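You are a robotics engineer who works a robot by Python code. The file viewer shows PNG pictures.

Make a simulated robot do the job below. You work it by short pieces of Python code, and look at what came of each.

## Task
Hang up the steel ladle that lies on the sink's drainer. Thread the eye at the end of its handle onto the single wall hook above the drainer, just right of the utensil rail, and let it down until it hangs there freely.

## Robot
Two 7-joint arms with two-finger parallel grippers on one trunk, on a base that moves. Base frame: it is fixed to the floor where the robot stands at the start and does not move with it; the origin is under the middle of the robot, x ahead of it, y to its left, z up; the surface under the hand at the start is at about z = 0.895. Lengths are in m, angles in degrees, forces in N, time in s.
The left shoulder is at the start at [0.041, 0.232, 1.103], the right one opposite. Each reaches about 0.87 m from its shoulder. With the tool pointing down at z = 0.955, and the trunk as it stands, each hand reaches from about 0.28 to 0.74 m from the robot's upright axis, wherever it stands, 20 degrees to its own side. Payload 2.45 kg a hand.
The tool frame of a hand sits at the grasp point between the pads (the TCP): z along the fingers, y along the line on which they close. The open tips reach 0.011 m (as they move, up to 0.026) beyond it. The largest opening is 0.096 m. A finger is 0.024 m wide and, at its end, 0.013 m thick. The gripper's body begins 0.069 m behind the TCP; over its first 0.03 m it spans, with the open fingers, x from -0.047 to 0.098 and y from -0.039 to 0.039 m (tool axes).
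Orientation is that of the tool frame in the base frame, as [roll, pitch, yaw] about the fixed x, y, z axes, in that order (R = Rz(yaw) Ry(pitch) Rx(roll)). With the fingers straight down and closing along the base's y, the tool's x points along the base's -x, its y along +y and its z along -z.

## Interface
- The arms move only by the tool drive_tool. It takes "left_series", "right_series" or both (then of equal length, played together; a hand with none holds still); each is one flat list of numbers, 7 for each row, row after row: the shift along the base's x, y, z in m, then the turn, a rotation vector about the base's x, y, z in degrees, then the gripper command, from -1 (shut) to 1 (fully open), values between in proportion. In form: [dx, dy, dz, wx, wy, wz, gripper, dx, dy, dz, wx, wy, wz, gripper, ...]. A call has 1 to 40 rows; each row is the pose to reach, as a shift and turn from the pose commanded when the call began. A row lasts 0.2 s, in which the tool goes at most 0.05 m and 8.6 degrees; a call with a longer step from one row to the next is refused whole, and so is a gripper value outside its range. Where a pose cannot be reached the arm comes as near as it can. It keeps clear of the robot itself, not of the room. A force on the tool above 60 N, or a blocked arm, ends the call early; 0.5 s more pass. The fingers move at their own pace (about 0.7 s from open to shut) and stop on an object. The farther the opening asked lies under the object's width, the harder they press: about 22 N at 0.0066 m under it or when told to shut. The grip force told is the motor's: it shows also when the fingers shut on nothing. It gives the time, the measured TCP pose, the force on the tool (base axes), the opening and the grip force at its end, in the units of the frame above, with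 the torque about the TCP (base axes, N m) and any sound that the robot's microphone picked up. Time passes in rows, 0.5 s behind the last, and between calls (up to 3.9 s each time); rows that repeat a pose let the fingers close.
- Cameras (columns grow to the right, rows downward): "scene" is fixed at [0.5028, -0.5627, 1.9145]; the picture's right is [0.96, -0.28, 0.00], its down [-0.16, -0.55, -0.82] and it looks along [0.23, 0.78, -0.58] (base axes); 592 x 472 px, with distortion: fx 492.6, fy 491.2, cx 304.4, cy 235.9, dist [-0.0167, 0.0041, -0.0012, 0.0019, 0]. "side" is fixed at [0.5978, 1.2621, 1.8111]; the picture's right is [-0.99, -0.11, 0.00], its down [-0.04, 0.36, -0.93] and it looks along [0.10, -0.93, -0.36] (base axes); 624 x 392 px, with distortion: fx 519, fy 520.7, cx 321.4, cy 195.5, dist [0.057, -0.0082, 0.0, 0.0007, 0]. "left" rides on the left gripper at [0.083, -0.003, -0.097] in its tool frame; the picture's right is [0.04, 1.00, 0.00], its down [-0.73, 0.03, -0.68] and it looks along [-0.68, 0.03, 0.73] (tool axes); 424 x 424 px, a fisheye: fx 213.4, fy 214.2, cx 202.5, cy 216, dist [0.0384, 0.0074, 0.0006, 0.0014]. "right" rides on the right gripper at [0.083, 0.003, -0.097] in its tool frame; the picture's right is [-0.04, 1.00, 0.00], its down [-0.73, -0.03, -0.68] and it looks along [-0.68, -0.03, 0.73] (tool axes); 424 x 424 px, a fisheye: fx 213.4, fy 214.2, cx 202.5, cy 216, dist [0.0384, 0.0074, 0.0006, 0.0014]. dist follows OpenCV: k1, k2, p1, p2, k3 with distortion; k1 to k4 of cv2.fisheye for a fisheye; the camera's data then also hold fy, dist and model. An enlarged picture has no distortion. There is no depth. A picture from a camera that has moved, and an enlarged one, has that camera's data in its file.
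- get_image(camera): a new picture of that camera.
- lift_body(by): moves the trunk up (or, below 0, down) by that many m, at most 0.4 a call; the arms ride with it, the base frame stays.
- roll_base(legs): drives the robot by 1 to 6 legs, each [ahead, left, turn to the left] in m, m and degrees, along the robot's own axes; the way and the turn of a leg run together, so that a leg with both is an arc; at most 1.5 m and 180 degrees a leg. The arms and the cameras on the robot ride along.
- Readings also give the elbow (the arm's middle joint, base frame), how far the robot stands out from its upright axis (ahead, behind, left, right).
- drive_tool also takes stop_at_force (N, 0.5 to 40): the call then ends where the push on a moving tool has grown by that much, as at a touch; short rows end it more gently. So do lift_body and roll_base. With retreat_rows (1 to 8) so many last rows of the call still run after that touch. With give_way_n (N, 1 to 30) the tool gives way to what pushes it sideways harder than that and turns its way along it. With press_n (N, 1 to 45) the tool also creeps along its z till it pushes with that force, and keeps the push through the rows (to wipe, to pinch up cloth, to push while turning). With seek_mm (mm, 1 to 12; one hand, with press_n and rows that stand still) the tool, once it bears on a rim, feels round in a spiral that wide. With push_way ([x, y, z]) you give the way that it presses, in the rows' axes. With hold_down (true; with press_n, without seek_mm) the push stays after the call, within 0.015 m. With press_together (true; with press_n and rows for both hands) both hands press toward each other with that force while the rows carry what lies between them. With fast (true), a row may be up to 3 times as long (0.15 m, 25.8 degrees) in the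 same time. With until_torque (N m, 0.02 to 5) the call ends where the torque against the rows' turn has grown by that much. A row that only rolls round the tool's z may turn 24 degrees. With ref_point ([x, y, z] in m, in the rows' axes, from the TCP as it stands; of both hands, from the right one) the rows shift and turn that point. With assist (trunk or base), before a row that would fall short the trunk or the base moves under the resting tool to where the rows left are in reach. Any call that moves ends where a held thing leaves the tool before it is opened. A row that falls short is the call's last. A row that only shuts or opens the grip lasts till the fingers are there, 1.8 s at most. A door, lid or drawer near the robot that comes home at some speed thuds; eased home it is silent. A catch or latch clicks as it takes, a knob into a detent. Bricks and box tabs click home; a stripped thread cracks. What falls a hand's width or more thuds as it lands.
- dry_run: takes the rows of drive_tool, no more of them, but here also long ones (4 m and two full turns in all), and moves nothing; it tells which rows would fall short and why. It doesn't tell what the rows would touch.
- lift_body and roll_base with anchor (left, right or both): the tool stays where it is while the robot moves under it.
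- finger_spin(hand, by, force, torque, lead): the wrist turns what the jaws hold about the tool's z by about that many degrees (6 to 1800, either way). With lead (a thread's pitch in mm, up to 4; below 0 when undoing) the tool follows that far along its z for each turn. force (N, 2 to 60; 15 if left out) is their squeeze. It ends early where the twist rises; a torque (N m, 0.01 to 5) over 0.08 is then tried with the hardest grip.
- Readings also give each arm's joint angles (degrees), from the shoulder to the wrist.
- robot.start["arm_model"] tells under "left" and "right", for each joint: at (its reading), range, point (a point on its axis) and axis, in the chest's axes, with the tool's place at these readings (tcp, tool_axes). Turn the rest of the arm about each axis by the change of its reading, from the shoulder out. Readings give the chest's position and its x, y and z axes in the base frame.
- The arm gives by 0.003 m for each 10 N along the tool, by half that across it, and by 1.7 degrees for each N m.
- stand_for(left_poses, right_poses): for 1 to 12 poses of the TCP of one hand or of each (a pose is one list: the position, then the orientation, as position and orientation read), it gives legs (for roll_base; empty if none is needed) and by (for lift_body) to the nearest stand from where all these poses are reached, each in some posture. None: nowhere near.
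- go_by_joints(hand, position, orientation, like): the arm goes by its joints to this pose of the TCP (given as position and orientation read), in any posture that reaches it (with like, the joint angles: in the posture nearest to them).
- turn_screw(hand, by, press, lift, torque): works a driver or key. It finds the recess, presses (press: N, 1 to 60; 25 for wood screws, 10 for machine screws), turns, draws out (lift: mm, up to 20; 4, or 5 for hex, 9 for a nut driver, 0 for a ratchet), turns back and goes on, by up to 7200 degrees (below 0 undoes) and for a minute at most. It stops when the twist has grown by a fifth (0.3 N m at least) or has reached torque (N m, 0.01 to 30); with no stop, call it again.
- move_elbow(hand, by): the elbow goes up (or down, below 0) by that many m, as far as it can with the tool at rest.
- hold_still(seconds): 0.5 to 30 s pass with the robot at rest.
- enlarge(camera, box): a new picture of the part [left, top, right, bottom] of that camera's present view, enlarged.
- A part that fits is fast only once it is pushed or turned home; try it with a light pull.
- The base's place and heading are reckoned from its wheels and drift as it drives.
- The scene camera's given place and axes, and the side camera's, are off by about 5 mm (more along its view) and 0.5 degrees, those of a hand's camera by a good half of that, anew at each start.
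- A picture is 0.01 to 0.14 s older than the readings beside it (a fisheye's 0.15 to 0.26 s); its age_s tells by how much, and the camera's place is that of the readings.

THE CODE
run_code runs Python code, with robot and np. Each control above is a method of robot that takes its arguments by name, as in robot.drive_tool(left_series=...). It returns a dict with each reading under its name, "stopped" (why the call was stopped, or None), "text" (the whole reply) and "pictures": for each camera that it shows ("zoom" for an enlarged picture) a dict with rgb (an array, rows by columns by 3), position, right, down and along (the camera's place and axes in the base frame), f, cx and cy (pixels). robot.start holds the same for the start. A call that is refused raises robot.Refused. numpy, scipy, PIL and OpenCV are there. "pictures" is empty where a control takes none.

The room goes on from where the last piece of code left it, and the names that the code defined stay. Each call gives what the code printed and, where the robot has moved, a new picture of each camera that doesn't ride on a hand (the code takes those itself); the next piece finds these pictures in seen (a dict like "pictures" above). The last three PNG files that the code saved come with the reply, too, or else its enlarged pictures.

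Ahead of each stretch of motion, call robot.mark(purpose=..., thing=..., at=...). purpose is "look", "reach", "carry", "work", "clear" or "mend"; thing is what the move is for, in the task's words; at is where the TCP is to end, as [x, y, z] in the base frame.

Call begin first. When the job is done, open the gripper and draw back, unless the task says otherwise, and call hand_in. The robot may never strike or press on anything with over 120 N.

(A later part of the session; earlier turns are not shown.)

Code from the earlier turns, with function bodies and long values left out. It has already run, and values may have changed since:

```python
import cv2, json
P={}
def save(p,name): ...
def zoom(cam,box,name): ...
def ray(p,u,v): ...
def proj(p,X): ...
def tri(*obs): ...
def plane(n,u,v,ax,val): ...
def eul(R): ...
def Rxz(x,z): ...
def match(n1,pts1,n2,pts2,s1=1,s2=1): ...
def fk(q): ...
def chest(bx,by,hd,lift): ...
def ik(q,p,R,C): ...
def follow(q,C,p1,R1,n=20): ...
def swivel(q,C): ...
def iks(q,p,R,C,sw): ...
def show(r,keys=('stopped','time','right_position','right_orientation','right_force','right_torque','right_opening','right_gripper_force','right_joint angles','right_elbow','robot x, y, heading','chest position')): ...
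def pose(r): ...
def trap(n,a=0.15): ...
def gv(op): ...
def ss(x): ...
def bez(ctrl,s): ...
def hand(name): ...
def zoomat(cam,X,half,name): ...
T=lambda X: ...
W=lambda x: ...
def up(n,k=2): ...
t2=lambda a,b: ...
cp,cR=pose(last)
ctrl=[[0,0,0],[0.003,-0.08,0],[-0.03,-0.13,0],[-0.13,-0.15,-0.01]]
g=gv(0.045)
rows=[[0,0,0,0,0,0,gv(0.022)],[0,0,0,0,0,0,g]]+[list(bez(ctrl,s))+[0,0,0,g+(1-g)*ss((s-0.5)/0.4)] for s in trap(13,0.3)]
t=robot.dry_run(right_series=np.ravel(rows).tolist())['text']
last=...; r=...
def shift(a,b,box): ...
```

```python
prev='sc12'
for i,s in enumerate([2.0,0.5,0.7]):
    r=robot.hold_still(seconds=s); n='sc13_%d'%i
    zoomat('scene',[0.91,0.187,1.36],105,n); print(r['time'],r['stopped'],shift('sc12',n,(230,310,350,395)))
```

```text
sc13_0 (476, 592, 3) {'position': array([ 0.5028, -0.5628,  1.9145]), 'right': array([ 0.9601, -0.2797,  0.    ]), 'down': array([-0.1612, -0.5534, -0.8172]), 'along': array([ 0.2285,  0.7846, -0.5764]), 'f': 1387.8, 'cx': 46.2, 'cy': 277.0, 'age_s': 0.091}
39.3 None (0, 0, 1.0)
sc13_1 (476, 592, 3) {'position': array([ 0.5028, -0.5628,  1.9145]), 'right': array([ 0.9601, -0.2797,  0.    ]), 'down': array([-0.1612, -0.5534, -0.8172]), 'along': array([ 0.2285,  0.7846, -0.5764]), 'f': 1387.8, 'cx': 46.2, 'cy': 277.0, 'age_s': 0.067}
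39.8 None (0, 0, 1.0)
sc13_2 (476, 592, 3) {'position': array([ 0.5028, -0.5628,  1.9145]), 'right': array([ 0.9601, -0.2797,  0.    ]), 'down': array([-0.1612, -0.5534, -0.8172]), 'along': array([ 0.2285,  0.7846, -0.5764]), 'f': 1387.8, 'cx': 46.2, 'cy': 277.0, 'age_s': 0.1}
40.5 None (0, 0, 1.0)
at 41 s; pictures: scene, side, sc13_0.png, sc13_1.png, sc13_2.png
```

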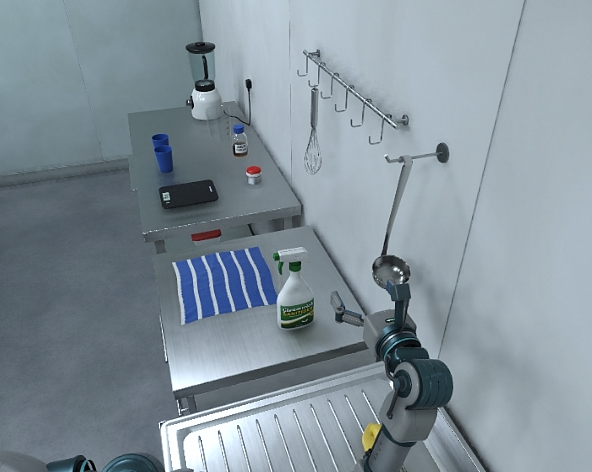

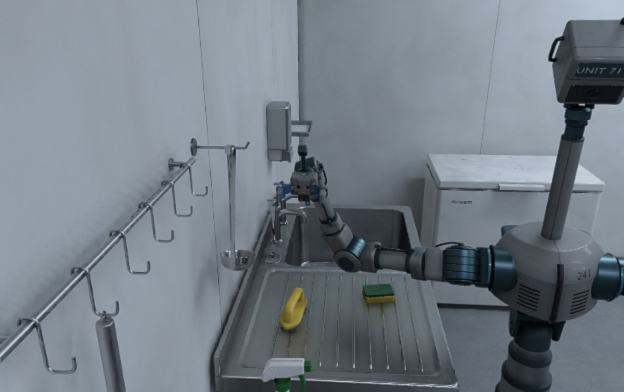

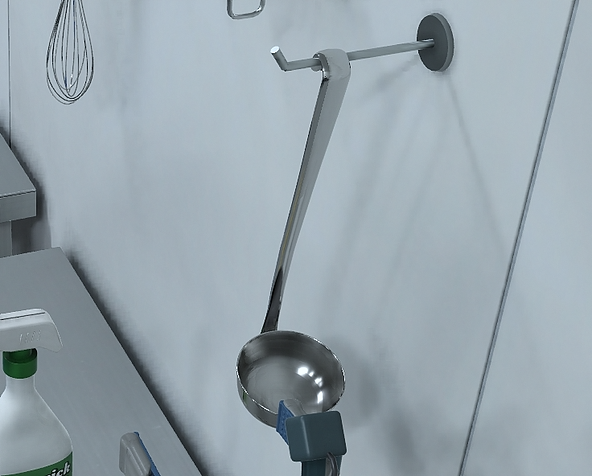

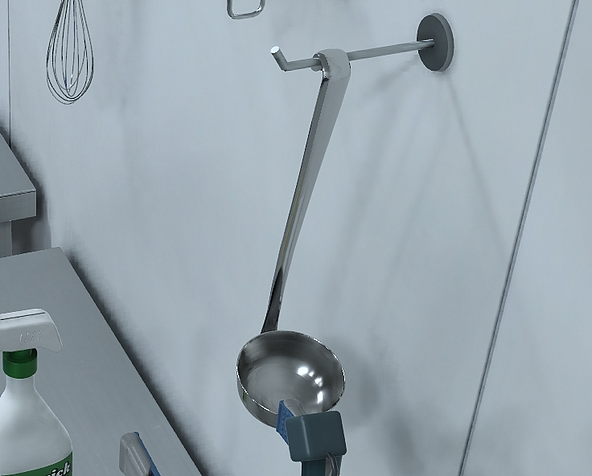

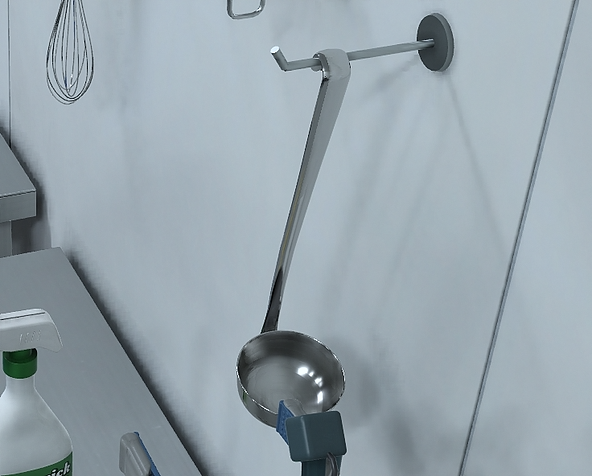

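Request:
hand_in()

```text
Handed in.
```

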